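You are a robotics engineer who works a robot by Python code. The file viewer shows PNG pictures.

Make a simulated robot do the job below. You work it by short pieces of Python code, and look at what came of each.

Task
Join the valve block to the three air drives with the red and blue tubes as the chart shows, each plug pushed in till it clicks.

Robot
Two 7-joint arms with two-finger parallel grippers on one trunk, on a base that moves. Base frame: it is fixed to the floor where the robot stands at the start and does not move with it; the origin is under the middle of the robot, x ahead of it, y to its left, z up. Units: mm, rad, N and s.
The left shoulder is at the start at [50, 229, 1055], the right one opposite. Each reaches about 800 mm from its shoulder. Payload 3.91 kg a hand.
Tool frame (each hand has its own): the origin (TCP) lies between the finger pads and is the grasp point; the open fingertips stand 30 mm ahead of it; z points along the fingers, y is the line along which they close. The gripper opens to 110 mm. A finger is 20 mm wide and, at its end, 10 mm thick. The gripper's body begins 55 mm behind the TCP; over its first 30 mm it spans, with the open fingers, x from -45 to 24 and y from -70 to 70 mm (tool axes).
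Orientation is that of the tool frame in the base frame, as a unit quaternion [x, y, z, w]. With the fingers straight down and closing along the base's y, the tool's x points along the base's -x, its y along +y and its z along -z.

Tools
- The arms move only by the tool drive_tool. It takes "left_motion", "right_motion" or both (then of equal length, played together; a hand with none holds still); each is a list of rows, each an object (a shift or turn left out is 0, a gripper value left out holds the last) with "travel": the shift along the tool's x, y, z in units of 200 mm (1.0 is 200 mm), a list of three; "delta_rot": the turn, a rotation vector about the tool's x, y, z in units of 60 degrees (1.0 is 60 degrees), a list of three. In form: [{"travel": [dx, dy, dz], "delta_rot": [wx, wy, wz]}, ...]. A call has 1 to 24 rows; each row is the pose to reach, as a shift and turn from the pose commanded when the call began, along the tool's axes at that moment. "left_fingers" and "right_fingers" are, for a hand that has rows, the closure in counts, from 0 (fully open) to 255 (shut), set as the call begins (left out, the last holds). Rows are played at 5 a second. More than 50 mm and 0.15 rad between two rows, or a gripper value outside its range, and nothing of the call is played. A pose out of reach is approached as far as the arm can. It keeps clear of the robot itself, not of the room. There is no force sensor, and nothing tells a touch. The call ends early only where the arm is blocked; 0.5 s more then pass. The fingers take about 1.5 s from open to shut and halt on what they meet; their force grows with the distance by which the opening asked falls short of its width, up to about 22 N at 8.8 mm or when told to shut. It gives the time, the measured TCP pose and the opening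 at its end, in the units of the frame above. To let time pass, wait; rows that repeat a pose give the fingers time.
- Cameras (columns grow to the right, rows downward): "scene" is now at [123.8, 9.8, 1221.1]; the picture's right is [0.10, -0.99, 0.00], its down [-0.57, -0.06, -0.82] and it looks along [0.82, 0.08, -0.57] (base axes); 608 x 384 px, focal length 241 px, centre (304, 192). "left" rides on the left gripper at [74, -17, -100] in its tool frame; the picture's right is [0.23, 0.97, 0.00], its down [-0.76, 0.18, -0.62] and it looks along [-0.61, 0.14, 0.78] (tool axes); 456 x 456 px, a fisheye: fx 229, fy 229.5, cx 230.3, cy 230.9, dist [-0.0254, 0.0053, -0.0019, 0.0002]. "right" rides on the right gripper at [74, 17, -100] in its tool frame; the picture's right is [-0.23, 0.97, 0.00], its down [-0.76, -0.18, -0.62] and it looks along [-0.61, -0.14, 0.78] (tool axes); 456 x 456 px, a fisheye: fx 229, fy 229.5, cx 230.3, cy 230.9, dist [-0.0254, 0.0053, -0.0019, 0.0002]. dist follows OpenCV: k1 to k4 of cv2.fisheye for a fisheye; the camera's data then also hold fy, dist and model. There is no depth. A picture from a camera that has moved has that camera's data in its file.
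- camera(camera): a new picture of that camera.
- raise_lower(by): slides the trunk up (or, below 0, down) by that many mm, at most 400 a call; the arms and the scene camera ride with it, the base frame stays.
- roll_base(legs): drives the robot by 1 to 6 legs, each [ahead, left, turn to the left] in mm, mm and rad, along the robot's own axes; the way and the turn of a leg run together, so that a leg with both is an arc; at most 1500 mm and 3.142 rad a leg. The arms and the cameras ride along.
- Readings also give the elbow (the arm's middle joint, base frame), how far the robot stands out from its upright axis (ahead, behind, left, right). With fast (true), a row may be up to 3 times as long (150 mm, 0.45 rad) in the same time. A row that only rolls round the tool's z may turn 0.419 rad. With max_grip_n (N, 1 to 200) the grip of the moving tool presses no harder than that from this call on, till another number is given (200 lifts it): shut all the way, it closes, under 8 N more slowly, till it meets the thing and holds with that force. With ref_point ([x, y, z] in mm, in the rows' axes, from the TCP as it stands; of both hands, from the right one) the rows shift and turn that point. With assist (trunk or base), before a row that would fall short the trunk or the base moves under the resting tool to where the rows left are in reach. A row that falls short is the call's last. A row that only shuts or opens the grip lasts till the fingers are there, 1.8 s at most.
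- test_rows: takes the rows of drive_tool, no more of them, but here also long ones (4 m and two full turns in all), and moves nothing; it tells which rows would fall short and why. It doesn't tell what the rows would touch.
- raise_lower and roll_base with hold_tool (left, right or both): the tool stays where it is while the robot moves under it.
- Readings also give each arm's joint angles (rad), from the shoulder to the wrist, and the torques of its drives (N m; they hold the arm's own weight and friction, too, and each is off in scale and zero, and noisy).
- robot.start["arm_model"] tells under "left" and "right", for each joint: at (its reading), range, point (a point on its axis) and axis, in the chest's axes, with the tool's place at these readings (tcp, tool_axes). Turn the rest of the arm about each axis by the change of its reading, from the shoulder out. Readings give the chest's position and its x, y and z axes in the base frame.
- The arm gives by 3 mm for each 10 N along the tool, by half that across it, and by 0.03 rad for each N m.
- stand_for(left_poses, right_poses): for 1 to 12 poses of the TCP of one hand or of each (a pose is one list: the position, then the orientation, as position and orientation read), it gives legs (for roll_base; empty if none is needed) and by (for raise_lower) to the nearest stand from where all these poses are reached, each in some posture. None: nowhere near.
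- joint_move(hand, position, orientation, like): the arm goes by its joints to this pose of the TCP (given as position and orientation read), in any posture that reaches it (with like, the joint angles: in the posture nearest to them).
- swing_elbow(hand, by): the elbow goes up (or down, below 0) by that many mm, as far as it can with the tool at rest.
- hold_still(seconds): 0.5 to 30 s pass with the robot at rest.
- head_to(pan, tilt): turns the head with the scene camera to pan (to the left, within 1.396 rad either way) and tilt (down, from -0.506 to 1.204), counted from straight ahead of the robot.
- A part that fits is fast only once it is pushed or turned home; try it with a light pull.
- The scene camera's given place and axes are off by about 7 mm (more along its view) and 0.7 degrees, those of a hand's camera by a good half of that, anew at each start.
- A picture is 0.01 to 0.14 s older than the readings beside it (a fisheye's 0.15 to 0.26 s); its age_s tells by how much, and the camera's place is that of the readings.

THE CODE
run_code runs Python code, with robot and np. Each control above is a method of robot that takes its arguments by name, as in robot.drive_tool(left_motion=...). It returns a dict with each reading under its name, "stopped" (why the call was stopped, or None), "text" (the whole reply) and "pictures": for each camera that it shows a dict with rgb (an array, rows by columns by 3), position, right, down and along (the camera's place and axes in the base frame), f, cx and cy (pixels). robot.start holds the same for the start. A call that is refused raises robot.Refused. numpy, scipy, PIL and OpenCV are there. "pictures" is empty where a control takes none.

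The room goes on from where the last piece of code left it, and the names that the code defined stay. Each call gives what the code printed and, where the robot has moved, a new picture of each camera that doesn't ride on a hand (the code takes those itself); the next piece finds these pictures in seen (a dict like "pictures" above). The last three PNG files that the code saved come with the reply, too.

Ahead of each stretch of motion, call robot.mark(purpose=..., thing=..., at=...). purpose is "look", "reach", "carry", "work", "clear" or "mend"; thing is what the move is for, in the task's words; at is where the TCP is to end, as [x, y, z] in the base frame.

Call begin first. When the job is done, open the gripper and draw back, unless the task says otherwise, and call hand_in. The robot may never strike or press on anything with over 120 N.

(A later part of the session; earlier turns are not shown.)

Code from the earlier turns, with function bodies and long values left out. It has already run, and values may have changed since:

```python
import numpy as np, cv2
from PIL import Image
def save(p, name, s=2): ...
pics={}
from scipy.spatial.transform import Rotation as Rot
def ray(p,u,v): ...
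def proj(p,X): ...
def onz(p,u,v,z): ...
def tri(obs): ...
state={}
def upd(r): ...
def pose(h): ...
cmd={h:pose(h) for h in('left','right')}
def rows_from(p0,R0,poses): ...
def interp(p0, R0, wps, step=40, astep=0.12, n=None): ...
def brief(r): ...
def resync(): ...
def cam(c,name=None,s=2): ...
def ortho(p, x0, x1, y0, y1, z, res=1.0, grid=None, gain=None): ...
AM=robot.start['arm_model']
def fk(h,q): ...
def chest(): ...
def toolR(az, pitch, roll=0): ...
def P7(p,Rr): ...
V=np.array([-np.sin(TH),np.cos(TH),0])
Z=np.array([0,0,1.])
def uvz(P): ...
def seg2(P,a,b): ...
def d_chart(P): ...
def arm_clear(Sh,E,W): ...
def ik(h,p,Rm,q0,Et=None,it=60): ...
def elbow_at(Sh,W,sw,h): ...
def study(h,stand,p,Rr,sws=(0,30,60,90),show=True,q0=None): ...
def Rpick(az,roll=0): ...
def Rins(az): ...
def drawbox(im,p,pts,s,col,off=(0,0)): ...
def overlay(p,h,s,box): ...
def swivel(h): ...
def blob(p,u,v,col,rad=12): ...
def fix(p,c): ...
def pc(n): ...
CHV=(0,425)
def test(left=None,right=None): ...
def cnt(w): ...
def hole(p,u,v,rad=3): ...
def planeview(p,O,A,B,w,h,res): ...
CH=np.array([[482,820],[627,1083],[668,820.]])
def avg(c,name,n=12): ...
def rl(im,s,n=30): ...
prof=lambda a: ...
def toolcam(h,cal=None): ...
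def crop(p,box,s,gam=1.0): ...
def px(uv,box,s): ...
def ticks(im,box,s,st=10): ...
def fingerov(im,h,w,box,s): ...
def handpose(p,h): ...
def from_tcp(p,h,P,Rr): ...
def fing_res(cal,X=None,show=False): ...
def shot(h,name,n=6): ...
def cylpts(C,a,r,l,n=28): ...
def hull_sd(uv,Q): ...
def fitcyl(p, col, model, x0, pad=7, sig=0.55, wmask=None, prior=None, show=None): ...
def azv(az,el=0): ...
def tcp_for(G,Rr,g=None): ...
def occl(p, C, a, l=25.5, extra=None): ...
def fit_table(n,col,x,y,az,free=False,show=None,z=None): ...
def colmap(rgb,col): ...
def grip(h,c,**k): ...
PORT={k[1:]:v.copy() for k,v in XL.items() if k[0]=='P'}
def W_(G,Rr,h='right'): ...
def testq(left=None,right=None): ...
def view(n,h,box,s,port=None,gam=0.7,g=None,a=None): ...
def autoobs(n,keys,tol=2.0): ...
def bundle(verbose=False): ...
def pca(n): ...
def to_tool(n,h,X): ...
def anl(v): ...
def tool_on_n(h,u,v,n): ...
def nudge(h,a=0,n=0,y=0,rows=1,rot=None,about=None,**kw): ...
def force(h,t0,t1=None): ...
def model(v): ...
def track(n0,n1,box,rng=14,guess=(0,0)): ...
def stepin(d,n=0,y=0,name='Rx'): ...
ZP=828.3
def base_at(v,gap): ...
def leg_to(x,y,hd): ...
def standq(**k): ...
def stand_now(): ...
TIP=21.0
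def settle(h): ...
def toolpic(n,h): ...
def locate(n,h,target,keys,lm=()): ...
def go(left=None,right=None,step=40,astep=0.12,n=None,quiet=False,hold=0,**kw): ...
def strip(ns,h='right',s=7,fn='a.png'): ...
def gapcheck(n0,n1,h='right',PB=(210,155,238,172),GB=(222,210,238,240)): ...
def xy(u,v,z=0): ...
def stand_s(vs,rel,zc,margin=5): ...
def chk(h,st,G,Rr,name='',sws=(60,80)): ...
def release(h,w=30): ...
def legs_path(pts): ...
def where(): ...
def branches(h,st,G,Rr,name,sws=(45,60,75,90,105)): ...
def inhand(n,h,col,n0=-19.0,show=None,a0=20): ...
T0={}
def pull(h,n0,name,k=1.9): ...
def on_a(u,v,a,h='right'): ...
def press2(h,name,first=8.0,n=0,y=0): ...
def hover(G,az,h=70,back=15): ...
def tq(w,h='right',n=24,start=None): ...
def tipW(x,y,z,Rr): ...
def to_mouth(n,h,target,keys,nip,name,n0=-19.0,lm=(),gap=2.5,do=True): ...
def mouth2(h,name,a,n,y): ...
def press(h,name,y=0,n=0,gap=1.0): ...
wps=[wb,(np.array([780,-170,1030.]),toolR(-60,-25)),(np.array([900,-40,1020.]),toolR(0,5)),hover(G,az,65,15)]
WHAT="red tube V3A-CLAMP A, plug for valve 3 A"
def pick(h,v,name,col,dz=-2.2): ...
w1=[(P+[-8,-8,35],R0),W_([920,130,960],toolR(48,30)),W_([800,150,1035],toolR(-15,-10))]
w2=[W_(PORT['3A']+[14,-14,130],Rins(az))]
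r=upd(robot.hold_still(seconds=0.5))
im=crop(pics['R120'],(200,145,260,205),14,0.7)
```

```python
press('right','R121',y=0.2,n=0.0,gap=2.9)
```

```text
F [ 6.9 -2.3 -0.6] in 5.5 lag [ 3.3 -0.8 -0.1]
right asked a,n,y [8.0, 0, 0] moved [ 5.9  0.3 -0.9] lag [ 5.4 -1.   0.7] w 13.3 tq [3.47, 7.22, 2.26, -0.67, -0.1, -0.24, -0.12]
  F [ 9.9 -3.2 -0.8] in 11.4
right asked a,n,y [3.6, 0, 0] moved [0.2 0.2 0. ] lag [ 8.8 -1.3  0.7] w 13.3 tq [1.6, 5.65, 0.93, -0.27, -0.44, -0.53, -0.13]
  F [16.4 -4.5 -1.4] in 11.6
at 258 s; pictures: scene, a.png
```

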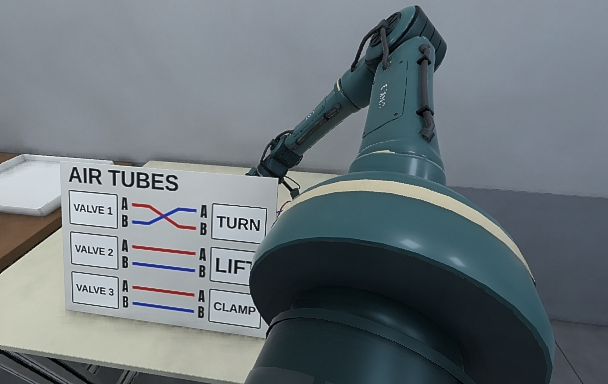

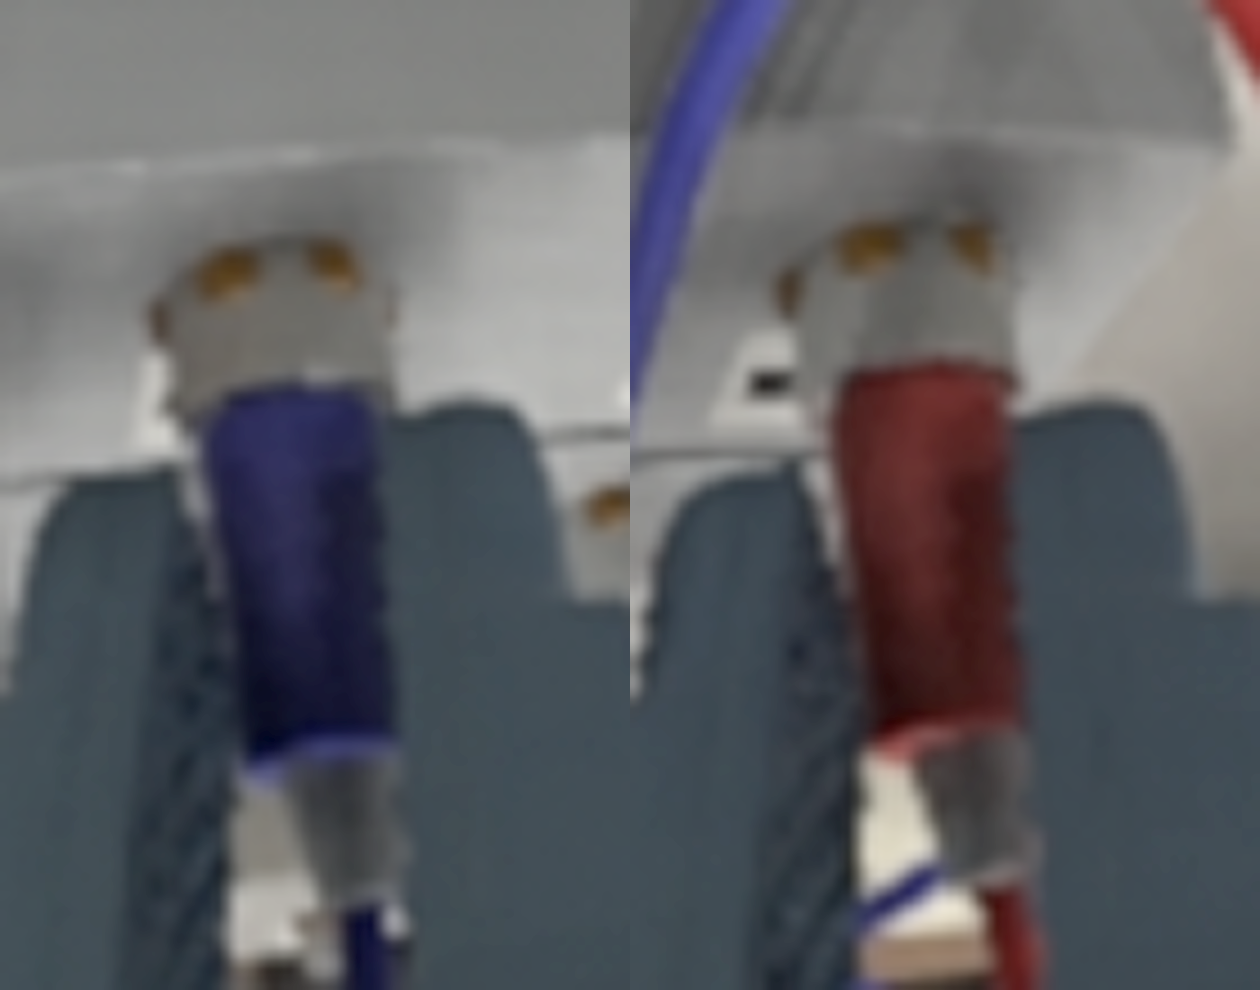

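```python
pull('right','R121','R122',k=1.85)
where()
p=pc('R115')
for nm,uv,col,a0 in (('b1L',(94.5,78.5),'b',103),('r2L',(124.5,70),'r',76)):
    X=onz(p,*uv,ZP); print(nm,fit_table('R115',col,X[0],X[1],a0))
print(CH,CHV); print(robot.start['text'][:3000])
```

```text
right asked a,n,y [np.float64(-11.0), 0, 0] moved [-0.4 -0.5 -0.2] lag [-1.8 -0.8  0.9] w 13.2 tq [7.47, 11.7, 6.15, -1.59, 0.63, 0.37, -0.02]
  F [-6.2  0.3  0.6]
base u,v 167 -116 gap 234 rel 75.5
b1L [827.2 539.3 104.1]
r2L [894.7 494.7  79.3]
[[ 482.  820.]
 [ 627. 1083.]
 [ 668.  820.]] (0, 425)
time: 0.0
left_position: [313.8, 161.5, 1186.0]
left_orientation: [0.0, 1.0, 0.0, 0.0]
left_width: 110.1
left_joint angles: [2.361, 0.691, -1.45, 1.754, -0.792, 2.011, -1.855]
left_joint torques: [8.51, -1.47, 3.74, -3.58, 0.04, -0.08, -0.02]
left_elbow: [224.6, 410.3, 1235.5]
right_position: [337.2, -101.1, 1082.5]
right_orientation: [0.0, 1.0, 0.001, 0.001]
right_width: 110.0
right_joint angles: [1.838, 0.524, -1.122, 1.922, -1.114, 2.011, -1.587]
right_joint torques: [11.32, -0.85, 5.09, -1.46, 0.0, -0.06, -0.08]
right_elbow: [316.7, -367.8, 1137.5]
trunk travel left (down, up): [-275.0, 228.0]
robot x, y, heading: [2.7, -1.9, 0.004]
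stands out: [390.0, 295.0, 475.0, 436.0]
chest position: [1.0, -0.6, 1054.6]
chest axes: [[1.0, 0.0, 0.0], [0.0, 1.0, 0.0], [0.0, 0.0, 1.0]]
head pan, tilt: [0.103, 0.604]
at 259 s; pictures: scene, a.png
```

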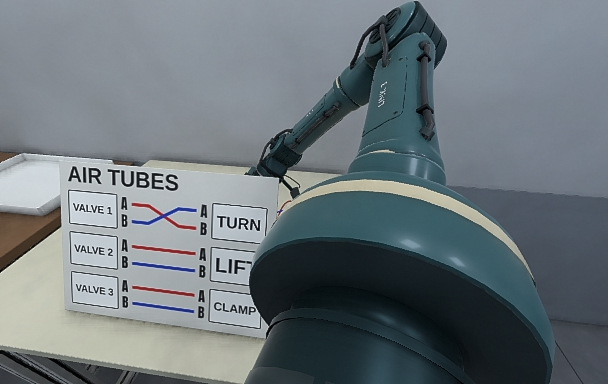

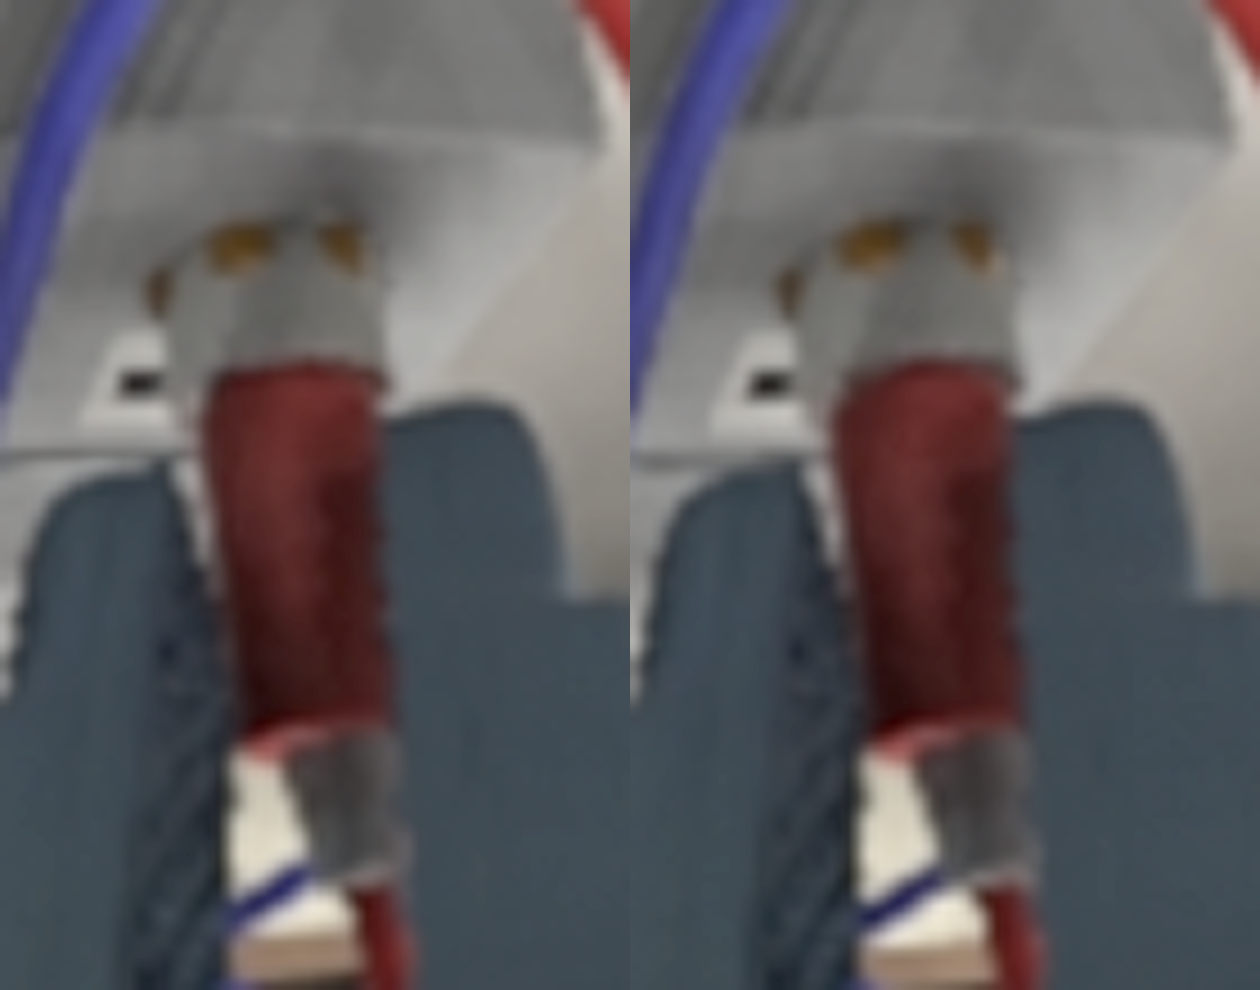

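```python
def ev(stand,G,Rr,h='right',sws=(20,45,70,90,110)):
    x,y,hd,zc=stand; C=Rot.from_euler('z',hd,degrees=True).as_matrix(); c=np.array([x,y,zc]); p=tcp_for(G,Rr)
    Sh=c+C@np.array([50,-229,0]); W=p-190*Rr.as_matrix()[:,2]; d=np.linalg.norm(W-Sh)
    if d>605: return f'd{d:.0f}  --'.ljust(26)
    return (f'd{d:.0f} '+'/'.join(f'{arm_clear(Sh,elbow_at(Sh,W,s,h),W)[0]:.0f}' for s in sws)).ljust(26)
hd=np.degrees(1.402)
for vv in (100,200,300,400,480,560):
    for zc in (1200,1275):
        x,y,_=xy(167,vv); s=(x,y,hd,zc)
        print(vv,zc,'b1',ev(s,[827,540,ZP],Rpick(102)),'r2',ev(s,[895,495,ZP],Rpick(79)),'r2/60',ev(s,[895,495,ZP],Rpick(60)))
        print('         LA',*[f'{f}:'+ev(s,PORT['LA']+[0,0,5],Rins(f)) for f in (-30,20,70)])
        print('         LB',*[f'{f}:'+ev(s,PORT['LB']+[0,0,5],Rins(f)) for f in (-30,20,70)])
```

```text
100 1200 b1 d580 35/20/-6/-31/-48      r2 d563 51/32/-0/-31/-51      r2/60 d529 71/48/8/-31/-55      
         LA -30:d511 102/87/45/2/-43       20:d593 51/39/18/-3/-25       70:d603 6/4/-5/-18/-34       
         LB -30:d548 95/73/38/2/-35        20:d626  --                   70:d630  --                  
100 1275 b1 d614  --                   r2 d598 47/37/18/-1/-22       r2/60 d565 71/64/33/-1/-38      
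         LA -30:d538 107/104/81/40/-7      20:d616  --                   70:d626  --                  
         LB -30:d573 107/100/70/39/5       20:d648  --                   70:d653  --                  
200 1200 b1 d552 58/38/2/-33/-55       r2 d542 64/42/3/-38/-55       r2/60 d502 82/56/9/-39/-55      
         LA -30:d472 111/99/51/-3/-53      20:d537 101/78/40/2/-38       70:d532 64/64/40/1/-41       
         LB -30:d512 112/87/45/0/-47       20:d574 76/58/30/2/-27        70:d563 70/65/32/0/-35       
200 1275 b1 d587 66/51/25/-2/-29       r2 d578 76/58/27/-4/-36       r2/60 d540 88/72/35/-10/-54     
         LA -30:d501 118/111/83/34/-26     20:d563 105/100/73/39/1       70:d558 69/65/55/33/-7       
         LB -30:d539 130/119/80/37/-10     20:d598 81/73/54/36/16        70:d587 67/65/52/30/2        
300 1200 b1 d540 65/42/0/-42/-55       r2 d539 66/42/-3/-46/-55      r2/60 d494 85/56/1/-50/-54      
         LA -30:d452 112/95/50/-14/-55     20:d496 117/92/48/0/-49       70:d471 89/80/51/2/-47       
         LB -30:d493 119/95/46/-8/-55      20:d536 101/78/41/1/-38       70:d506 102/89/46/2/-44      
300 1275 b1 d576 77/58/24/-10/-44      r2 d575 77/55/20/-15/-47      r2/60 d533 86/63/19/-26/-53     
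         LA -30:d482 120/106/69/18/-38     20:d524 124/116/83/37/-14     70:d500 97/87/71/39/-17      
         LB -30:d521 135/117/76/26/-27     20:d562 126/108/74/39/0       70:d533 109/100/81/40/-9     
400 1200 b1 d547 61/37/-8/-54/-55      r2 d555 56/31/-15/-49/-54     r2/60 d506 70/35/-20/-52/-53    
         LA -30:d453 105/80/30/-25/-52     20:d473 120/100/50/-9/-53     70:d425 103/84/56/-4/-55     
         LB -30:d495 119/90/38/-18/-54     20:d515 110/87/43/-4/-47      70:d464 118/100/52/-2/-54    
400 1275 b1 d583 66/44/12/-18/-44      r2 d590 55/34/5/-21/-45       r2/60 d544 72/43/-0/-38/-52     
         LA -30:d484 114/92/50/3/-42       20:d502 129/114/76/25/-31     70:d457 112/93/68/29/-39     
         LB -30:d523 129/104/60/14/-32     20:d542 137/118/77/32/-17     70:d493 128/110/82/34/-27    
480 1200 b1 d566 47/22/-21/-51/-54     r2 d579 34/8/-28/-54/-54      r2/60 d529 52/16/-34/-52/-52    
         LA -30:d470 95/65/17/-31/-52      20:d470 116/92/42/-18/-54     70:d403 107/80/44/-16/-54    
         LB -30:d510 108/76/26/-23/-53     20:d511 113/90/42/-11/-55     70:d444 124/96/53/-10/-55    
480 1275 b1 d600 36/20/-1/-19/-36      r2 d613  --                   r2/60 d566 52/25/-13/-44/-52    
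         LA -30:d499 105/78/36/-4/-41      20:d499 126/105/62/13/-38     70:d437 116/91/55/10/-49     
         LB -30:d537 118/90/48/8/-30       20:d538 135/112/69/23/-23     70:d475 135/108/71/21/-39    
560 1200 b1 d595 12/-6/-32/-47/-54     r2 d613  --                   r2/60 d563 27/-4/-44/-52/-52    
         LA -30:d499 83/51/7/-34/-51       20:d479 109/79/28/-24/-52     70:d397 108/72/24/-30/-52    
         LB -30:d537 91/59/15/-25/-52      20:d520 117/84/34/-18/-54     70:d438 127/88/37/-22/-53    
560 1275 b1 d627  --                   r2 d645  --                   r2/60 d597 18/0/-21/-38/-47     
         LA -30:d527 92/65/27/-9/-42       20:d508 119/92/48/4/-39       70:d431 116/84/39/-7/-47     
         LB -30:d563 100/74/38/5/-26       20:d547 127/99/57/16/-24      70:d469 137/102/55/6/-45
at 259 s; pictures: none, as the robot has not moved
```

```python
def simq(stand,q,path,h='right',k=0.0,qn=None,verbose=False):
    x,y,hd,zc=stand; C=Rot.from_euler('z',hd,degrees=True).as_matrix(); c=np.array([x,y,zc]); q=np.array(q,float)
    pp,RR,_,_=fk(h,q); seq=interp(c+C@pp,Rot.from_matrix(C@RR),path,step=20,astep=0.06); out=[]
    rg=np.array(AM[h]['range']); qn=rg.mean(1) if qn is None else np.array(qn)
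    for p_,R_ in seq:
        if k:
            pp,RR,pts,axs=fk(h,q); J=np.concatenate([np.cross(axs,pp-pts).T,200*axs.T]); N=np.linalg.svd(J)[2][-1]
            q=q+k*N*(N@(qn-q))
        q,e=ik(h,C.T@(p_-c),C.T@R_.as_matrix(),q)
        pts=fk(h,q)[2]; Sh=c+C@np.array([50,-229,0]); E=c+C@pts[3]; W=p_-190*R_.apply([0,0,1])
        n=(W-Sh)/np.linalg.norm(W-Sh); up=Z-n*n[2]; up/=np.linalg.norm(up); o=-np.cross(up,n)
        out.append((q.copy(),np.degrees(np.arctan2((E-Sh)@o,(E-Sh)@up)),arm_clear(Sh,E,W)[0],e,p_))
    return out
st=stand_now()
for k in (0,0.01,0.03,0.06):
    a=simq(st,[-0.016,2.307,-1.88,1.897,0.806,1.171,0.204],wps,k=k)[-1]
    b=simq(st,[0.476,1.555,-1.257,0.897,0.134,0.693,-1.703],w1+w2,k=k)[-1]
    print(k,a[0].round(2).tolist(),round(a[1]),b[0].round(2).tolist(),round(b[1]))
print('real',[0.469,1.778,-1.216,1.166,0.099,0.538,-1.531],48,[0.091,2.313,-0.777,1.822,0.087,0.794,1.44],36)
```

```text
0 [0.47, 1.77, -1.22, 1.16, 0.1, 0.54, -1.54] 48 [-0.11, 2.47, -0.82, 1.83, 0.46, 0.85, 1.14] 21
0.01 [0.79, 1.76, -1.43, 1.16, -0.11, 0.54, -1.41] 55 [-0.06, 2.43, -0.81, 1.83, 0.38, 0.83, 1.2] 24
0.03 [0.97, 1.76, -1.56, 1.16, -0.22, 0.55, -1.34] 58 [0.01, 2.38, -0.8, 1.83, 0.26, 0.81, 1.29] 29
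0.06 [0.97, 1.76, -1.56, 1.16, -0.22, 0.55, -1.34] 58 [0.09, 2.33, -0.79, 1.83, 0.12, 0.79, 1.4] 35
real [0.469, 1.778, -1.216, 1.166, 0.099, 0.538, -1.531] 48 [0.091, 2.313, -0.777, 1.822, 0.087, 0.794, 1.44] 36
at 259 s; pictures: none, as the robot has not moved
```

```python
shot('left','L12'); save(pics['L12'],'a.png')
P,R0=pose('right'); wb=(P+R0.apply([0,0,-40])+[0,0,15],R0); qnow=state['right_joint angles']
Gr=np.array([895,495,ZP]); Gb=np.array([827,540,ZP])
def chain(vv,zc,park,azr=72,azb=102,fa=70,fb=70,k=0.015,show=True):
    a=simq(st,qnow,park,k=k); q=a[-1][0]; x,y,_=xy(164,vv); s=(x,y,np.degrees(1.402),zc); txt=f'v{vv} z{zc} park sw{a[-1][1]:.0f} q{q.round(1).tolist()}\n'
    def pk(G,az): Rr=Rpick(az); return (tcp_for(G+[0,0,-2.2],Rr),Rr)
    def ins(k_,f,z): return (tcp_for(PORT[k_]+[0,0,z],Rins(f)),Rins(f))
    def back(k_,f): p_,R_=ins(k_,f,13); return (p_+R_.apply([0,0,-40])+[0,0,15],R_)
    segs=[('r2',[hover(Gr,azr,65,15),pk(Gr,azr)]),
          ('LA',[(pk(Gr,azr)[0]+[-8,-5,35],Rpick(azr)),(tcp_for([800,490,985],toolR(fa,5)),toolR(fa,5)),ins('LA',fa,110),ins('LA',fa,5)]),
          ('b1',[back('LA',fa),(np.array([760,520,1010.]),toolR(85,0)),hover(Gb,azb,65,15),pk(Gb,azb)]),
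          ('LB',[(pk(Gb,azb)[0]+[0,0,35],Rpick(azb)),(tcp_for([790,510,985],toolR(85,5)),toolR(85,5)),ins('LB',fb,110),ins('LB',fb,5)])]
    for nm,path in segs:
        a=simq(s,q,path,k=k); q=a[-1][0]; i=int(np.argmin([z[2] for z in a]))
        txt+=f'   {nm}: end sw{a[-1][1]:.0f} clr{a[-1][2]:.0f} min clr {a[i][2]:.0f} (sw{a[i][1]:.0f}) maxerr {max(z[3] for z in a):.0f} q{q.round(1).tolist()}\n'
    print(txt,end='')
park=[wb,(np.array([770,130,1030.]),toolR(-45,-22)),(np.array([890,60,1000.]),toolR(30,15))]
for vv in (220,290,350):
    chain(vv,1265,park)
```

```text
v220 z1265 park sw31 q[0.1, 2.3, -0.9, 1.6, -0.8, 0.7, 0.3]
   r2: end sw16 clr86 min clr 86 (sw16) maxerr 1 q[1.2, 1.3, -2.5, 1.0, 1.3, 0.6, -2.4]
   LA: end sw79 clr51 min clr 51 (sw79) maxerr 1 q[1.0, 1.1, -1.5, 1.1, -1.5, 1.8, 0.2]
   b1: end sw45 clr50 min clr 50 (sw45) maxerr 0 q[0.6, 1.3, -1.5, 0.8, 0.2, 0.8, -2.1]
   LB: end sw75 clr53 min clr 53 (sw75) maxerr 1 q[1.1, 1.0, -1.6, 0.8, -1.5, 1.8, 0.0]
v290 z1265 park sw31 q[0.1, 2.3, -0.9, 1.6, -0.8, 0.7, 0.3]
   r2: end sw110 clr-54 min clr -54 (sw110) maxerr 17 q[2.7, 2.3, -2.6, 1.0, -1.3, 0.7, -1.2]
   LA: end sw70 clr69 min clr -54 (sw107) maxerr 0 q[1.0, 1.3, -1.6, 1.3, -1.4, 1.7, 0.2]
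   b1: end sw14 clr76 min clr 76 (sw14) maxerr 0 q[0.9, 1.3, -2.3, 0.8, 0.8, 1.0, -2.4]
   LB: end sw78 clr59 min clr 59 (sw78) maxerr 3 q[0.8, 1.2, -1.2, 1.1, -1.6, 1.8, 0.1]
v350 z1265 park sw31 q[0.1, 2.3, -0.9, 1.6, -0.8, 0.7, 0.3]
   r2: end sw96 clr-42 min clr -42 (sw96) maxerr 1 q[2.5, 2.3, -2.6, 0.9, -0.9, 0.7, -1.5]
   LA: end sw69 clr71 min clr -29 (sw93) maxerr 0 q[0.6, 1.4, -1.2, 1.5, -1.5, 1.7, 0.2]
   b1: end sw-2 clr77 min clr 77 (sw-2) maxerr 0 q[0.9, 1.3, -2.5, 0.8, 1.0, 1.1, -2.5]
   LB: end sw89 clr35 min clr 35 (sw89) maxerr 0 q[0.1, 1.2, -0.4, 1.3, -1.8, 1.9, 0.0]
at 259 s; pictures: a.png
```

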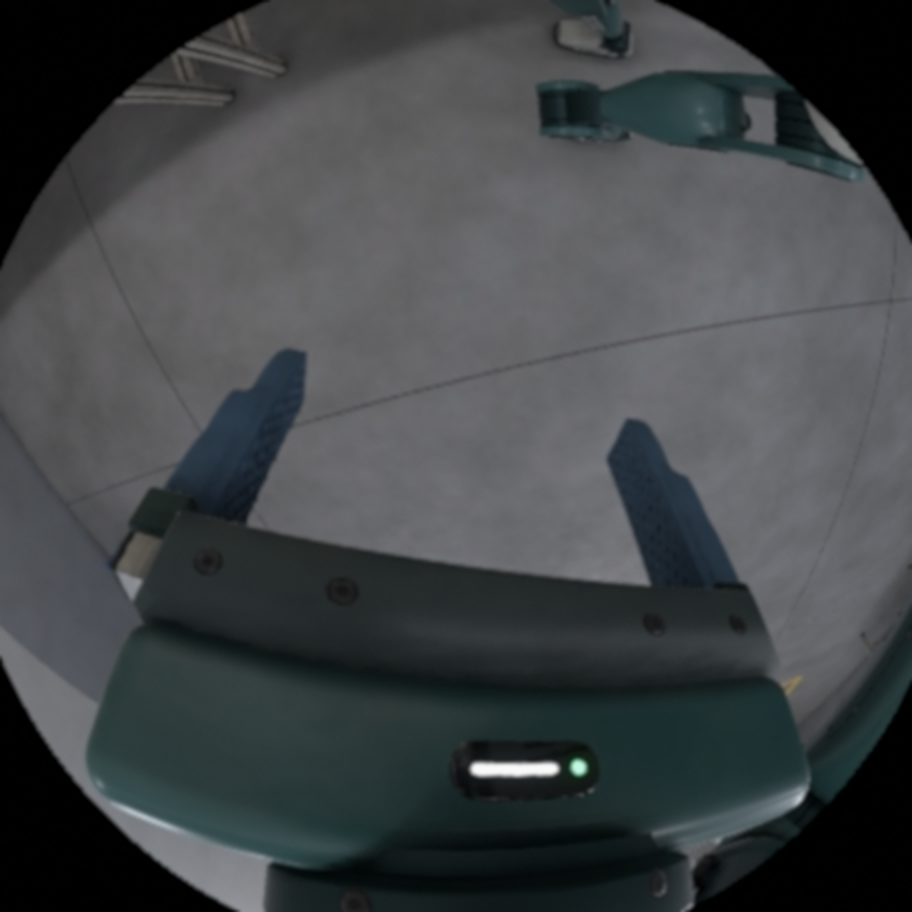

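```python
def chain(vv,zc,zp=985,azr=70,azb=102,fa=62,fb=62,k=0.015):
    hv=hover(Gr,azr,65,15); sh=xy(164,vv)-xy(167,-116); sh[2]=0
    pre=(np.array([hv[0][0],hv[0][1],zp])-sh,hv[1])
    park=[wb,(np.array([770,135,1025.]),toolR(-45,-22)),((pre[0]+[-25,-15,30]),toolR(20,15)),pre]
    a=simq(st,qnow,park+[(pre[0]-[0,0,zc-st[3]],pre[1])],k=k); q=a[-1][0]; x,y,_=xy(164,vv); s=(x,y,np.degrees(1.402),zc)
    txt=f'v{vv} z{zc} k{k} pre sw{a[-1][1]:.0f} q{q[:3].round(1).tolist()}'
    def pk(G,az): Rr=Rpick(az); return (tcp_for(G+[0,0,-2.2],Rr),Rr)
    def ins(k_,f,z): return (tcp_for(PORT[k_]+[0,0,z],Rins(f)),Rins(f))
    def back(k_,f): p_,R_=ins(k_,f,13); return (p_+R_.apply([0,0,-40])+[0,0,15],R_)
    segs=[('r2',[hv,pk(Gr,azr)]),
          ('LA',[(pk(Gr,azr)[0]+[-8,-5,35],Rpick(azr)),(tcp_for([790,485,965],toolR(fa,5)),toolR(fa,5)),ins('LA',fa,90),ins('LA',fa,5)]),
          ('b1',[back('LA',fa),(np.array([760,520,990.]),toolR(85,0)),hover(Gb,azb,65,15),pk(Gb,azb)]),
          ('LB',[(pk(Gb,azb)[0]+[0,0,35],Rpick(azb)),(tcp_for([790,510,950],toolR(85,5)),toolR(85,5)),ins('LB',fb,80),ins('LB',fb,5)])]
    for nm,path in segs:
        a=simq(s,q,path,k=k); q=a[-1][0]; i=int(np.argmin([z[2] for z in a]))
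        txt+=f' | {nm} sw{a[-1][1]:.0f} min{a[i][2]:.0f} e{max(z[3] for z in a):.0f} q{q[:3].round(1).tolist()}'
    print(txt); return park,pre
for vv in (150,190,230):
    for zc in (1240,1270):
        for k in (0,0.03): chain(vv,zc,k=k)
```

```text
v150 z1240 k0 pre sw60 q[0.7, 1.7, -1.3] | r2 sw46 min55 e0 q[0.8, 1.4, -1.7] | LA sw42 min48 e0 q[1.5, 0.8, -2.4] | b1 sw38 min41 e0 q[1.1, 1.2, -2.1] | LB sw28 min17 e4 q[1.3, 0.6, -2.5]
v150 z1240 k0.03 pre sw59 q[0.7, 1.7, -1.3] | r2 sw51 min50 e0 q[0.7, 1.4, -1.5] | LA sw79 min27 e0 q[1.2, 0.8, -1.6] | b1 sw74 min5 e0 q[0.5, 1.2, -1.0] | LB sw73 min9 e3 q[1.2, 0.7, -1.6]
v150 z1270 k0 pre sw58 q[0.8, 1.7, -1.5] | r2 sw43 min64 e0 q[0.8, 1.3, -1.7] | LA sw37 min-55 e122 q[1.4, 0.7, -2.4] | b1 sw38 min35 e0 q[0.9, 1.1, -1.9] | LB sw-154 min-22 e23 q[1.2, 0.5, -2.5]
v150 z1270 k0.03 pre sw58 q[0.8, 1.7, -1.4] | r2 sw50 min56 e0 q[0.6, 1.3, -1.5] | LA sw68 min34 e0 q[1.2, 0.8, -1.8] | b1 sw77 min7 e0 q[0.5, 1.0, -1.0] | LB sw-67 min11 e22 q[1.1, 0.6, -1.2]
v190 z1240 k0 pre sw60 q[1.1, 1.8, -1.7] | r2 sw26 min78 e0 q[1.4, 1.4, -2.6] | LA sw76 min44 e0 q[1.2, 1.0, -1.6] | b1 sw44 min45 e0 q[0.9, 1.3, -1.8] | LB sw63 min47 e0 q[1.3, 0.9, -1.9]
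v190 z1240 k0.03 pre sw59 q[1.0, 1.8, -1.6] | r2 sw29 min76 e0 q[1.3, 1.4, -2.5] | LA sw81 min36 e1 q[1.1, 1.0, -1.5] | b1 sw60 min27 e0 q[0.5, 1.3, -1.2] | LB sw77 min31 e1 q[1.2, 0.9, -1.6]
v190 z1270 k0 pre sw59 q[1.3, 1.7, -1.9] | r2 sw16 min84 e250 q[1.2, 1.2, -2.6] | LA sw47 min66 e0 q[1.4, 0.9, -2.3] | b1 sw26 min56 e0 q[1.0, 1.2, -2.2] | LB sw31 min55 e0 q[1.4, 0.7, -2.5]
v190 z1270 k0.03 pre sw58 q[1.2, 1.7, -1.8] | r2 sw22 min82 e0 q[1.1, 1.3, -2.4] | LA sw78 min47 e0 q[1.1, 1.0, -1.5] | b1 sw65 min25 e0 q[0.4, 1.2, -1.0] | LB sw84 min29 e1 q[1.1, 0.8, -1.4]
v230 z1240 k0 pre sw63 q[1.3, 1.9, -1.9] | r2 sw25 min72 e10 q[1.4, 1.4, -2.6] | LA sw12 min87 e70 q[-1.2, 2.4, 0.0] | b1 sw52 min40 e22 q[0.3, 1.4, -1.1] | LB sw78 min41 e1 q[1.1, 1.1, -1.5]
v230 z1240 k0.03 pre sw61 q[1.2, 1.9, -1.8] | r2 sw25 min74 e3 q[1.4, 1.4, -2.6] | LA sw11 min88 e70 q[-1.2, 2.4, 0.0] | b1 sw53 min39 e22 q[0.3, 1.4, -1.1] | LB sw79 min38 e1 q[1.1, 1.1, -1.4]
v230 z1270 k0 pre sw62 q[1.5, 1.9, -2.1] | r2 sw13 min87 e24 q[1.2, 1.3, -2.6] | LA sw87 min42 e0 q[0.8, 1.1, -1.2] | b1 sw42 min47 e0 q[0.6, 1.3, -1.5] | LB sw77 min52 e0 q[1.0, 1.0, -1.4]
v230 z1270 k0.03 pre sw61 q[1.4, 1.8, -2.0] | r2 sw16 min87 e3 q[1.1, 1.3, -2.5] | LA sw86 min42 e1 q[0.8, 1.1, -1.2] | b1 sw51 min45 e0 q[0.4, 1.3, -1.2] | LB sw85 min41 e1 q[0.9, 1.0, -1.3]
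at 259 s; pictures: none, as the robot has not moved
```

```python
def chain(vv,zc,prep,azr=72,azb=102,fa=72,fb=75,k=0.015):
    hv=hover(Gr,azr,65,15)
    pre=(np.array(prep,float),hv[1])
    park=[wb,(np.array([775,140,1020.]),toolR(-42,-20)),((pre[0]+[-15,-45,60]),toolR(22,17)),pre]
    a=simq(st,qnow,park+[(pre[0]-[0,0,zc-st[3]],pre[1])],k=k); q=a[-1][0]; x,y,_=xy(164,vv); s=(x,y,np.degrees(1.402),zc)
    txt=f'v{vv} z{zc} k{k} pre sw{a[-1][1]:.0f} q{q[:3].round(1).tolist()}'
    def pk(G,az): Rr=Rpick(az); return (tcp_for(G+[0,0,-2.2],Rr),Rr)
    def ins(k_,f,z): return (tcp_for(PORT[k_]+[0,0,z],Rins(f)),Rins(f))
    def back(k_,f): p_,R_=ins(k_,f,13); return (p_+R_.apply([0,0,-40])+[0,0,15],R_)
    segs=[('r2',[hv,pk(Gr,azr)]),
          ('LA',[(pk(Gr,azr)[0]+[-8,-5,35],Rpick(azr)),(tcp_for([790,485,965],toolR(fa,5)),toolR(fa,5)),ins('LA',fa,90),ins('LA',fa,5)]),
          ('b1',[back('LA',fa),(np.array([760,520,990.]),toolR(85,0)),hover(Gb,azb,65,15),pk(Gb,azb)]),
          ('LB',[(pk(Gb,azb)[0]+[0,0,35],Rpick(azb)),(tcp_for([790,510,950],toolR(85,5)),toolR(85,5)),ins('LB',fb,80),ins('LB',fb,5)])]
    for nm,path in segs:
        a=simq(s,q,path,k=k); q=a[-1][0]; i=int(np.argmin([z[2] for z in a]))
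        txt+=f' | {nm} sw{a[-1][1]:.0f} min{a[i][2]:.0f} e{max(z[3] for z in a):.0f} q{q[:3].round(1).tolist()}'
    print(txt); return park,pre
for prep in ([915,190,930],[930,165,925],[915,215,935]):
    for vv in (215,240):
        for k in (0,0.03): chain(vv,1262,prep,k=k)
```

```text
v215 z1262 k0 pre sw52 q[1.0, 1.6, -1.8] | r2 sw31 min78 e0 q[0.8, 1.4, -1.9] | LA sw82 min44 e1 q[1.0, 1.0, -1.4] | b1 sw42 min51 e0 q[0.7, 1.3, -1.6] | LB sw72 min55 e0 q[1.2, 1.0, -1.7]
v215 z1262 k0.03 pre sw52 q[0.9, 1.6, -1.7] | r2 sw36 min74 e0 q[0.6, 1.4, -1.6] | LA sw83 min44 e1 q[1.0, 1.0, -1.4] | b1 sw54 min40 e0 q[0.4, 1.3, -1.2] | LB sw82 min41 e1 q[1.0, 1.0, -1.4]
v240 z1262 k0 pre sw52 q[1.0, 1.6, -1.8] | r2 sw26 min82 e0 q[0.8, 1.4, -2.0] | LA sw10 min90 e87 q[-1.2, 2.5, 0.0] | b1 sw52 min43 e38 q[0.3, 1.3, -1.1] | LB sw83 min45 e1 q[0.9, 1.1, -1.3]
v240 z1262 k0.03 pre sw52 q[0.9, 1.6, -1.7] | r2 sw30 min79 e0 q[0.6, 1.4, -1.7] | LA sw10 min90 e87 q[-1.2, 2.5, 0.0] | b1 sw53 min43 e38 q[0.3, 1.3, -1.0] | LB sw83 min45 e1 q[0.9, 1.1, -1.3]
v215 z1262 k0 pre sw47 q[1.2, 1.6, -2.0] | r2 sw25 min82 e0 q[1.0, 1.4, -2.2] | LA sw82 min45 e0 q[1.0, 1.0, -1.4] | b1 sw42 min52 e0 q[0.7, 1.3, -1.6] | LB sw71 min56 e0 q[1.2, 1.0, -1.7]
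v215 z1262 k0.03 pre sw47 q[1.1, 1.6, -1.9] | r2 sw32 min77 e0 q[0.8, 1.4, -1.9] | LA sw83 min44 e1 q[1.0, 1.0, -1.4] | b1 sw54 min40 e0 q[0.4, 1.3, -1.2] | LB sw82 min41 e1 q[1.0, 1.0, -1.4]
v240 z1262 k0 pre sw47 q[1.2, 1.6, -2.0] | r2 sw20 min85 e0 q[1.0, 1.4, -2.3] | LA sw83 min48 e1 q[0.9, 1.1, -1.3] | b1 sw34 min52 e0 q[0.7, 1.3, -1.8] | LB sw74 min61 e0 q[1.1, 1.1, -1.6]
v240 z1262 k0.03 pre sw47 q[1.1, 1.6, -1.9] | r2 sw27 min81 e0 q[0.8, 1.4, -1.9] | LA sw10 min90 e87 q[-1.2, 2.5, 0.0] | b1 sw53 min43 e38 q[0.3, 1.3, -1.0] | LB sw83 min45 e1 q[0.9, 1.1, -1.3]
v215 z1262 k0 pre sw59 q[0.5, 1.5, -1.2] | r2 sw44 min64 e0 q[0.2, 1.4, -1.2] | LA sw8 min81 e108 q[-1.2, 2.5, 0.0] | b1 sw72 min17 e59 q[0.2, 1.2, -0.7] | LB sw82 min35 e1 q[1.0, 1.0, -1.4]
v215 z1262 k0.03 pre sw59 q[0.4, 1.5, -1.1] | r2 sw47 min61 e0 q[0.1, 1.4, -1.0] | LA sw8 min79 e108 q[-1.2, 2.5, 0.0] | b1 sw71 min19 e59 q[0.2, 1.2, -0.7] | LB sw82 min36 e1 q[1.0, 1.0, -1.4]
v240 z1262 k0 pre sw59 q[0.5, 1.5, -1.2] | r2 sw37 min73 e0 q[0.2, 1.4, -1.2] | LA sw10 min87 e87 q[-1.2, 2.5, 0.0] | b1 sw52 min43 e38 q[0.3, 1.3, -1.1] | LB sw83 min45 e1 q[0.9, 1.1, -1.3]
v240 z1262 k0.03 pre sw59 q[0.4, 1.5, -1.1] | r2 sw39 min70 e0 q[0.1, 1.4, -1.1] | LA sw10 min86 e87 q[-1.2, 2.5, 0.0] | b1 sw53 min43 e38 q[0.3, 1.3, -1.0] | LB sw83 min45 e1 q[0.9, 1.1, -1.3]
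at 259 s; pictures: none, as the robot has not moved
```

```python
park,pre=chain(215,1262,[920,180,930])
t=tq(park); print(t)
if t.startswith('every'):
    robot.mark(purpose="clear",thing=WHAT,at=wb[0].tolist())
    wb=release('right',22); park[0]=wb
    WHAT="red tube V2A-LIFT A, plug for LIFT A"
    robot.mark(purpose="reach",thing=WHAT,at=tcp_for(Gr,Rpick(76)).tolist())
    r=go(right=park[:1],quiet=True)
    r=go(right=park[1:],astep=0.13,right_fingers=cnt(30)); print(swivel('right'))
    if not r['stopped']:
        r=upd(robot.raise_lower(by=float(1262-chest()[0][2]),hold_tool='right')); resync(); brief(r); print(swivel('right'))
    shot('right','R123'); save(pics['R123'],'a.png')
```

```text
v215 z1262 k0.015 pre sw50 q[1.1, 1.6, -1.8] | r2 sw31 min78 e0 q[0.8, 1.4, -1.9] | LA sw83 min44 e1 q[1.0, 1.0, -1.4] | b1 sw49 min45 e0 q[0.5, 1.3, -1.4] | LB sw82 min41 e1 q[1.0, 1.0, -1.4]
every row is in reach
right asked a,n,y [3.0, 0, 0] moved [ 0.6 -0.2  0.3] lag [ 0.6 -0.6  0.6] w 22.0 tq [5.76, 9.57, 4.15, -1.73, 0.26, 0.06, -0.09]
left [ -69.2  266.9 1129.3] [0.977, -0.211, -0.001, -0.001] w 110.1 elbow [-309.5, 103.5, 1242.4] q [2.587, 1.236, -2.086, 2.124, -1.073, 1.801, -0.965]
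right [918.9 178.9 931.6] [0.734, 0.532, 0.343, -0.247] w 30.1 elbow [713.6, -171.8, 1184.4] q [0.773, 1.789, -1.293, 1.424, -0.646, 0.309, -0.813]
t 265.4 base [175.9, -101.1, 1.402] chest [179.8, -103.8, 1145.9] stopped None
right swivel 61 d 487 clear 157/197
left [ -70.   267.6 1245.5] [0.977, -0.211, -0.002, -0.001] w 110.1 elbow [-309.1, 104.7, 1356.3] q [2.588, 1.236, -2.087, 2.124, -1.075, 1.799, -0.965]
right [919.3 180.3 931. ] [0.734, 0.532, 0.343, -0.247] w 30.1 elbow [722.4, -130.2, 1246.9] q [0.983, 1.566, -1.763, 1.22, 0.314, 0.239, -1.772]
t 267.8 base [175.9, -101.2, 1.402] chest [179.1, -103.7, 1262.8] stopped None
right swivel 51 d 524 clear 161/196
at 268 s; pictures: scene, a.png
```

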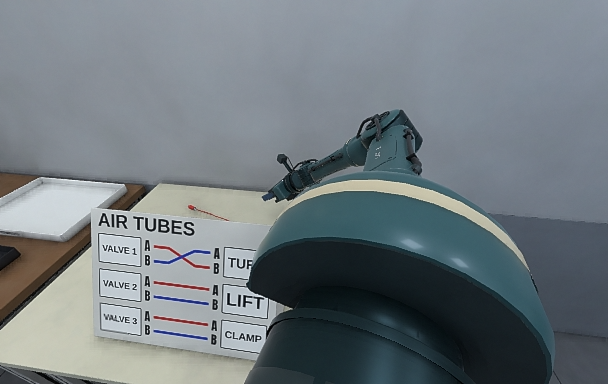

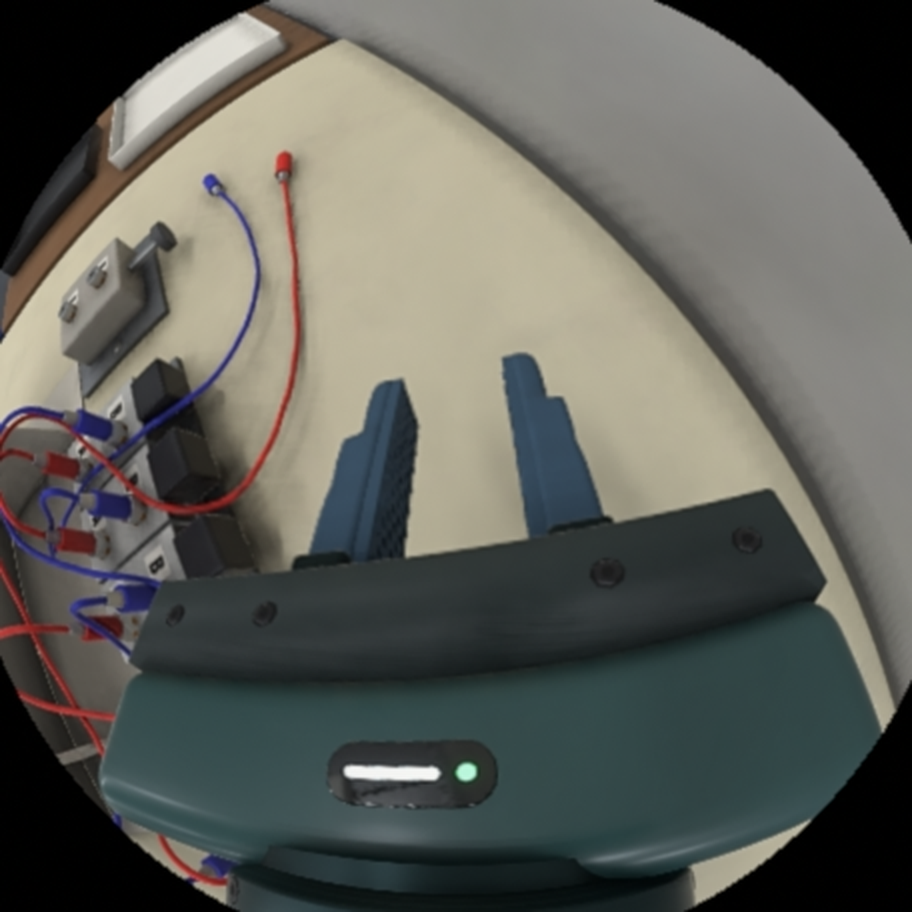

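```python
legs=legs_path([(164,212,None)]); print(legs)
c_,C_=chest(); Sh=c_+C_@np.array([50,-229,0]); P,Rr=pose('right'); W=P-190*Rr.apply([0,0,1]); E=np.array(state['right_elbow'])
print([round(arm_clear(Sh+s*V,E+s*V,W+s*V)[0]) for s in (0,100,200,330)])
r=upd(robot.roll_base(legs=legs)); resync(); brief(r); where(); print(swivel('right'))
shot('right','R124'); save(pics['R124'],'a.png')
```

```text
[[316.597270641878, 84.8838422941595, 0.0]]
[161, 123, 113, 113]
left [ -99.3  589.9 1244.7] [0.977, -0.212, -0.002, 0.0] w 110.1 elbow [-338.4, 422.8, 1359.1] q [2.588, 1.234, -2.087, 2.122, -1.073, 1.801, -0.965]
right [889.4 501.  930.7] [0.736, 0.53, 0.342, -0.245] w 30.1 elbow [692.8, 190.2, 1247.9] q [0.983, 1.567, -1.763, 1.222, 0.311, 0.239, -1.768]
t 270.3 base [146.7, 218.9, 1.397] chest [148.3, 217.6, 1261.7] stopped None
base u,v 165 206 gap 236 rel 75.2
right swivel 51 d 523 clear 114/196
at 270 s; pictures: scene, a.png
```

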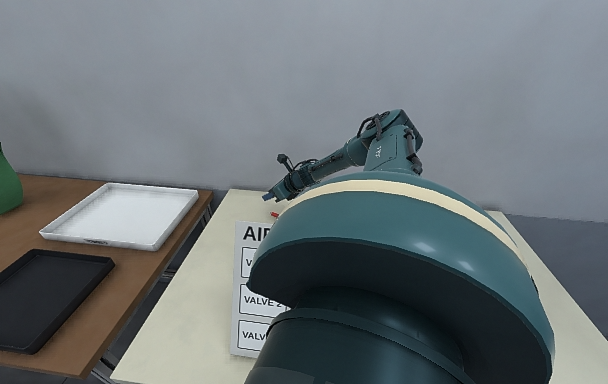

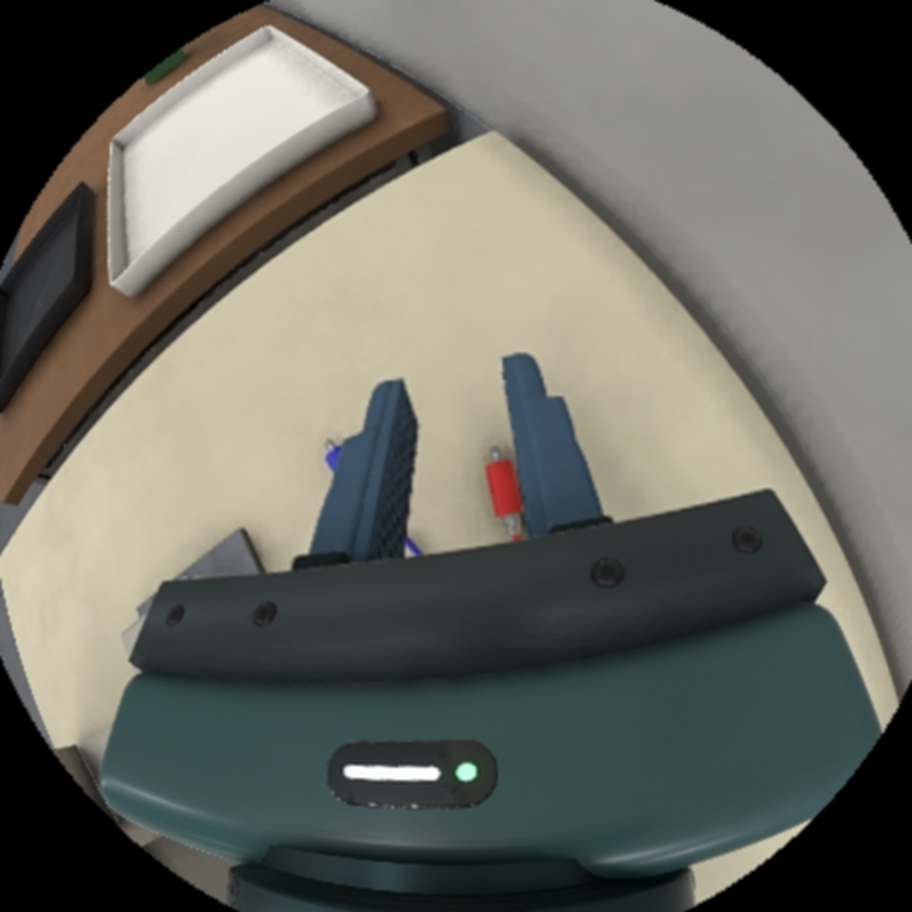

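```python
X=onz(pc('R123'),142,82,ZP); print('R123',fit_table('R123','r',X[0],X[1],77))
X=onz(pc('R124'),251.5,244,ZP); v=fit_table('R124','r',X[0],X[1],77); print('R124',X,v)
def rep(path,k=0.015,q=None,stand=None):
    a=simq(stand or stand_now(),state['right_joint angles'] if q is None else q,path,k=k); i=int(np.argmin([z[2] for z in a]))
    print(f'end sw{a[-1][1]:.0f} clr{a[-1][2]:.0f} min clr {a[i][2]:.0f} (sw{a[i][1]:.0f} at {a[i][4].round()}) maxerr {max(z[3] for z in a):.0f} q{a[-1][0].round(2).tolist()}'); return a
Rr=Rpick(74); tgt=tcp_for([v[0],v[1],ZP-2.2],Rr)
for k in (0,0.03): rep([(tgt+[0,0,25],Rr),(tgt,Rr)],k)
print(tq([(tgt+[0,0,25],Rr),(tgt,Rr)],n=6))
```

```text
R123 [892.6 497.3  78.4]
R124 [894.5 500.3 828.3] [894.5 500.6  74.4]
end sw35 clr72 min clr 72 (sw35 at [889. 480. 847.]) maxerr 0 q[0.75, 1.36, -1.82, 0.94, 0.87, 0.47, -2.23]
end sw38 clr69 min clr 69 (sw38 at [889. 480. 847.]) maxerr 0 q[0.63, 1.36, -1.65, 0.94, 0.78, 0.45, -2.19]
every row is in reach
at 270 s; pictures: scene
```

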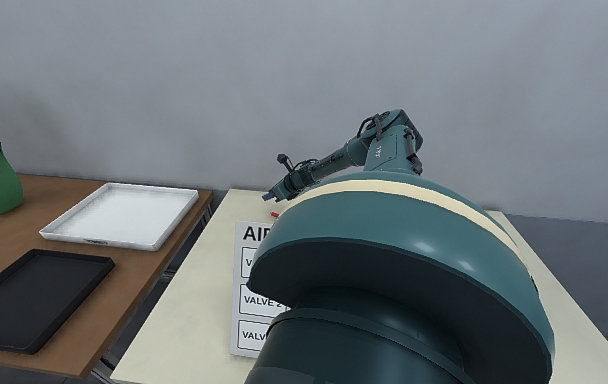

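```python
r=go(right=[(tgt+[0,0,38]-4*azv(74),Rr)],step=25,hold=1); print(swivel('right'))
shot('right','R125'); v=fit_table('R125','r',v[0],v[1],75); print(v); save(pics['R125'],'a.png')
```

```text
left [ -99.5  589.9 1244.9] [0.977, -0.212, -0.001, -0.001] w 110.1 elbow [-339.9, 425.9, 1359.9] q [2.588, 1.236, -2.087, 2.122, -1.073, 1.801, -0.967]
right [886.4 476.6 885.1] [0.724, 0.545, 0.337, -0.254] w 30.1 elbow [690.0, 203.5, 1227.5] q [0.831, 1.491, -1.796, 1.112, 0.747, 0.387, -2.168]
t 271.4 base [146.7, 219.3, 1.397] chest [148.1, 217.6, 1261.8] stopped None
right swivel 41 d 540 clear 97/150
[894.5 499.4  75. ]
at 271 s; pictures: scene, a.png
```

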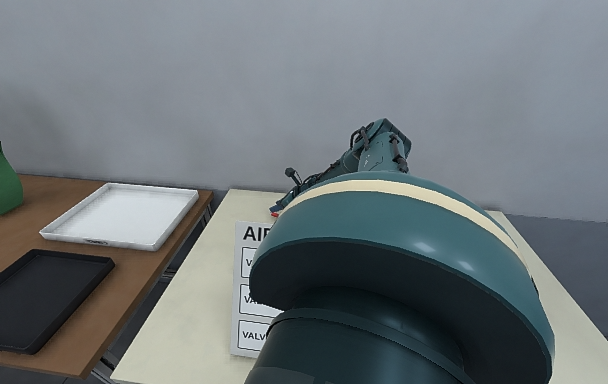

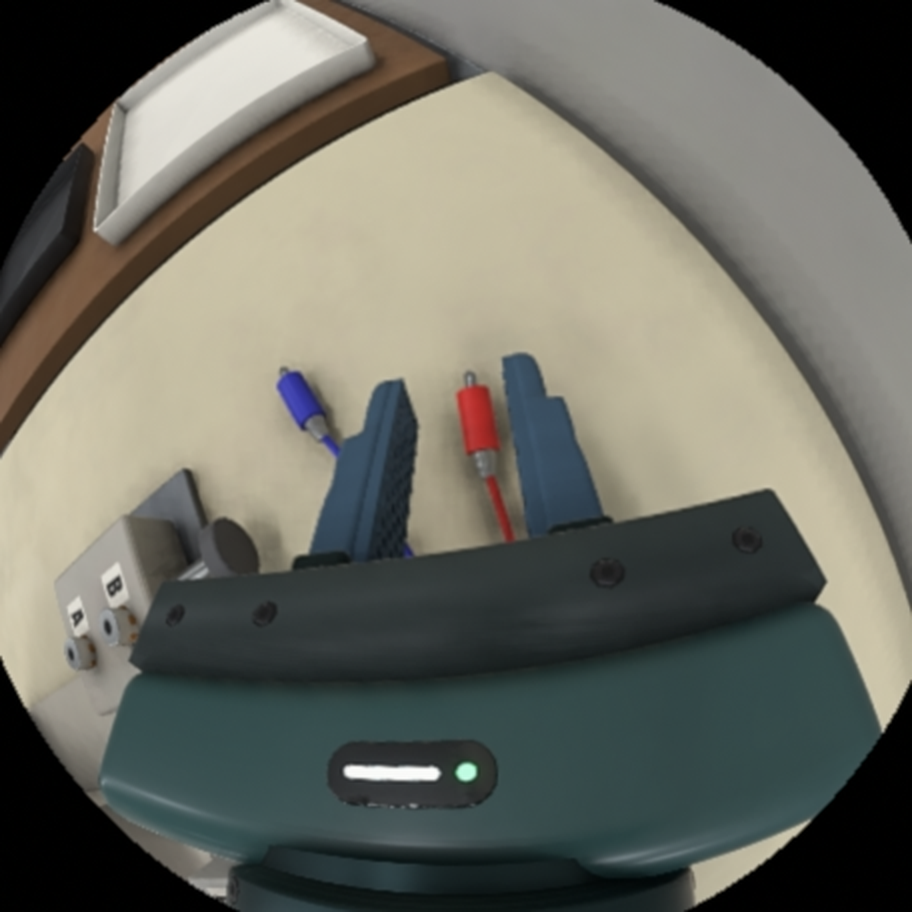

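```python
X=onz(pc('R125'),150,198,ZP); vb=fit_table('R125','b',X[0],X[1],103); print('b1L',vb)
tip=pick('right',[v[0],v[1],75],'R126','r'); print(swivel('right'))
resync(); P,R0=cmd['right']
for az in (60,75,88):
    w1=[(P+[-8,-5,35],R0),W_([790,485,965],toolR(az,5))]
    w2=[W_(PORT['LA']+[4,10,85],Rins(az))]
    w3=[W_(PORT['LA']+[0,0,TIP+16],Rins(az))]; wp=[W_(PORT['LA']+[0,0,TIP-20],Rins(az))]
    print(az,tq(w1+w2+w3+wp))
    for k in (0,0.03): rep(w1+w2+w3+wp,k)
```

```text
b1L [826.1 546.5 101.9]
lag [-0.5  0.1 -0.5] right swivel 35 d 564 clear 70/112 [0.731, 1.354, -1.798, 0.923, 0.834, 0.49, -2.204]
right width 13.0 [889.5, 478.9, 847.1] None
in hand a,y [21.4 -0.1] tip [ 42.4 -19.   -0.1]
right swivel 33 d 564 clear 75/112
60 every row is in reach
end sw84 clr40 min clr 40 (sw84 at [680. 491. 900.]) maxerr 0 q[0.96, 1.02, -1.32, 0.97, -1.49, 1.84, 0.28]
end sw85 clr39 min clr 39 (sw85 at [680. 491. 900.]) maxerr 1 q[0.96, 1.02, -1.3, 0.97, -1.49, 1.85, 0.28]
75 every row is in reach
end sw82 clr41 min clr 41 (sw82 at [675. 493. 900.]) maxerr 0 q[1.03, 1.0, -1.43, 1.06, -1.57, 1.84, 0.14]
end sw82 clr40 min clr 40 (sw82 at [675. 493. 900.]) maxerr 0 q[1.02, 1.0, -1.42, 1.06, -1.58, 1.85, 0.14]
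88 every row is in reach
end sw81 clr33 min clr 33 (sw81 at [671. 493. 900.]) maxerr 0 q[1.06, 1.0, -1.5, 1.16, -1.66, 1.83, 0.04]
end sw81 clr32 min clr 32 (sw81 at [671. 493. 900.]) maxerr 0 q[1.05, 1.0, -1.48, 1.16, -1.67, 1.84, 0.04]
at 273 s; pictures: scene, a.png
```

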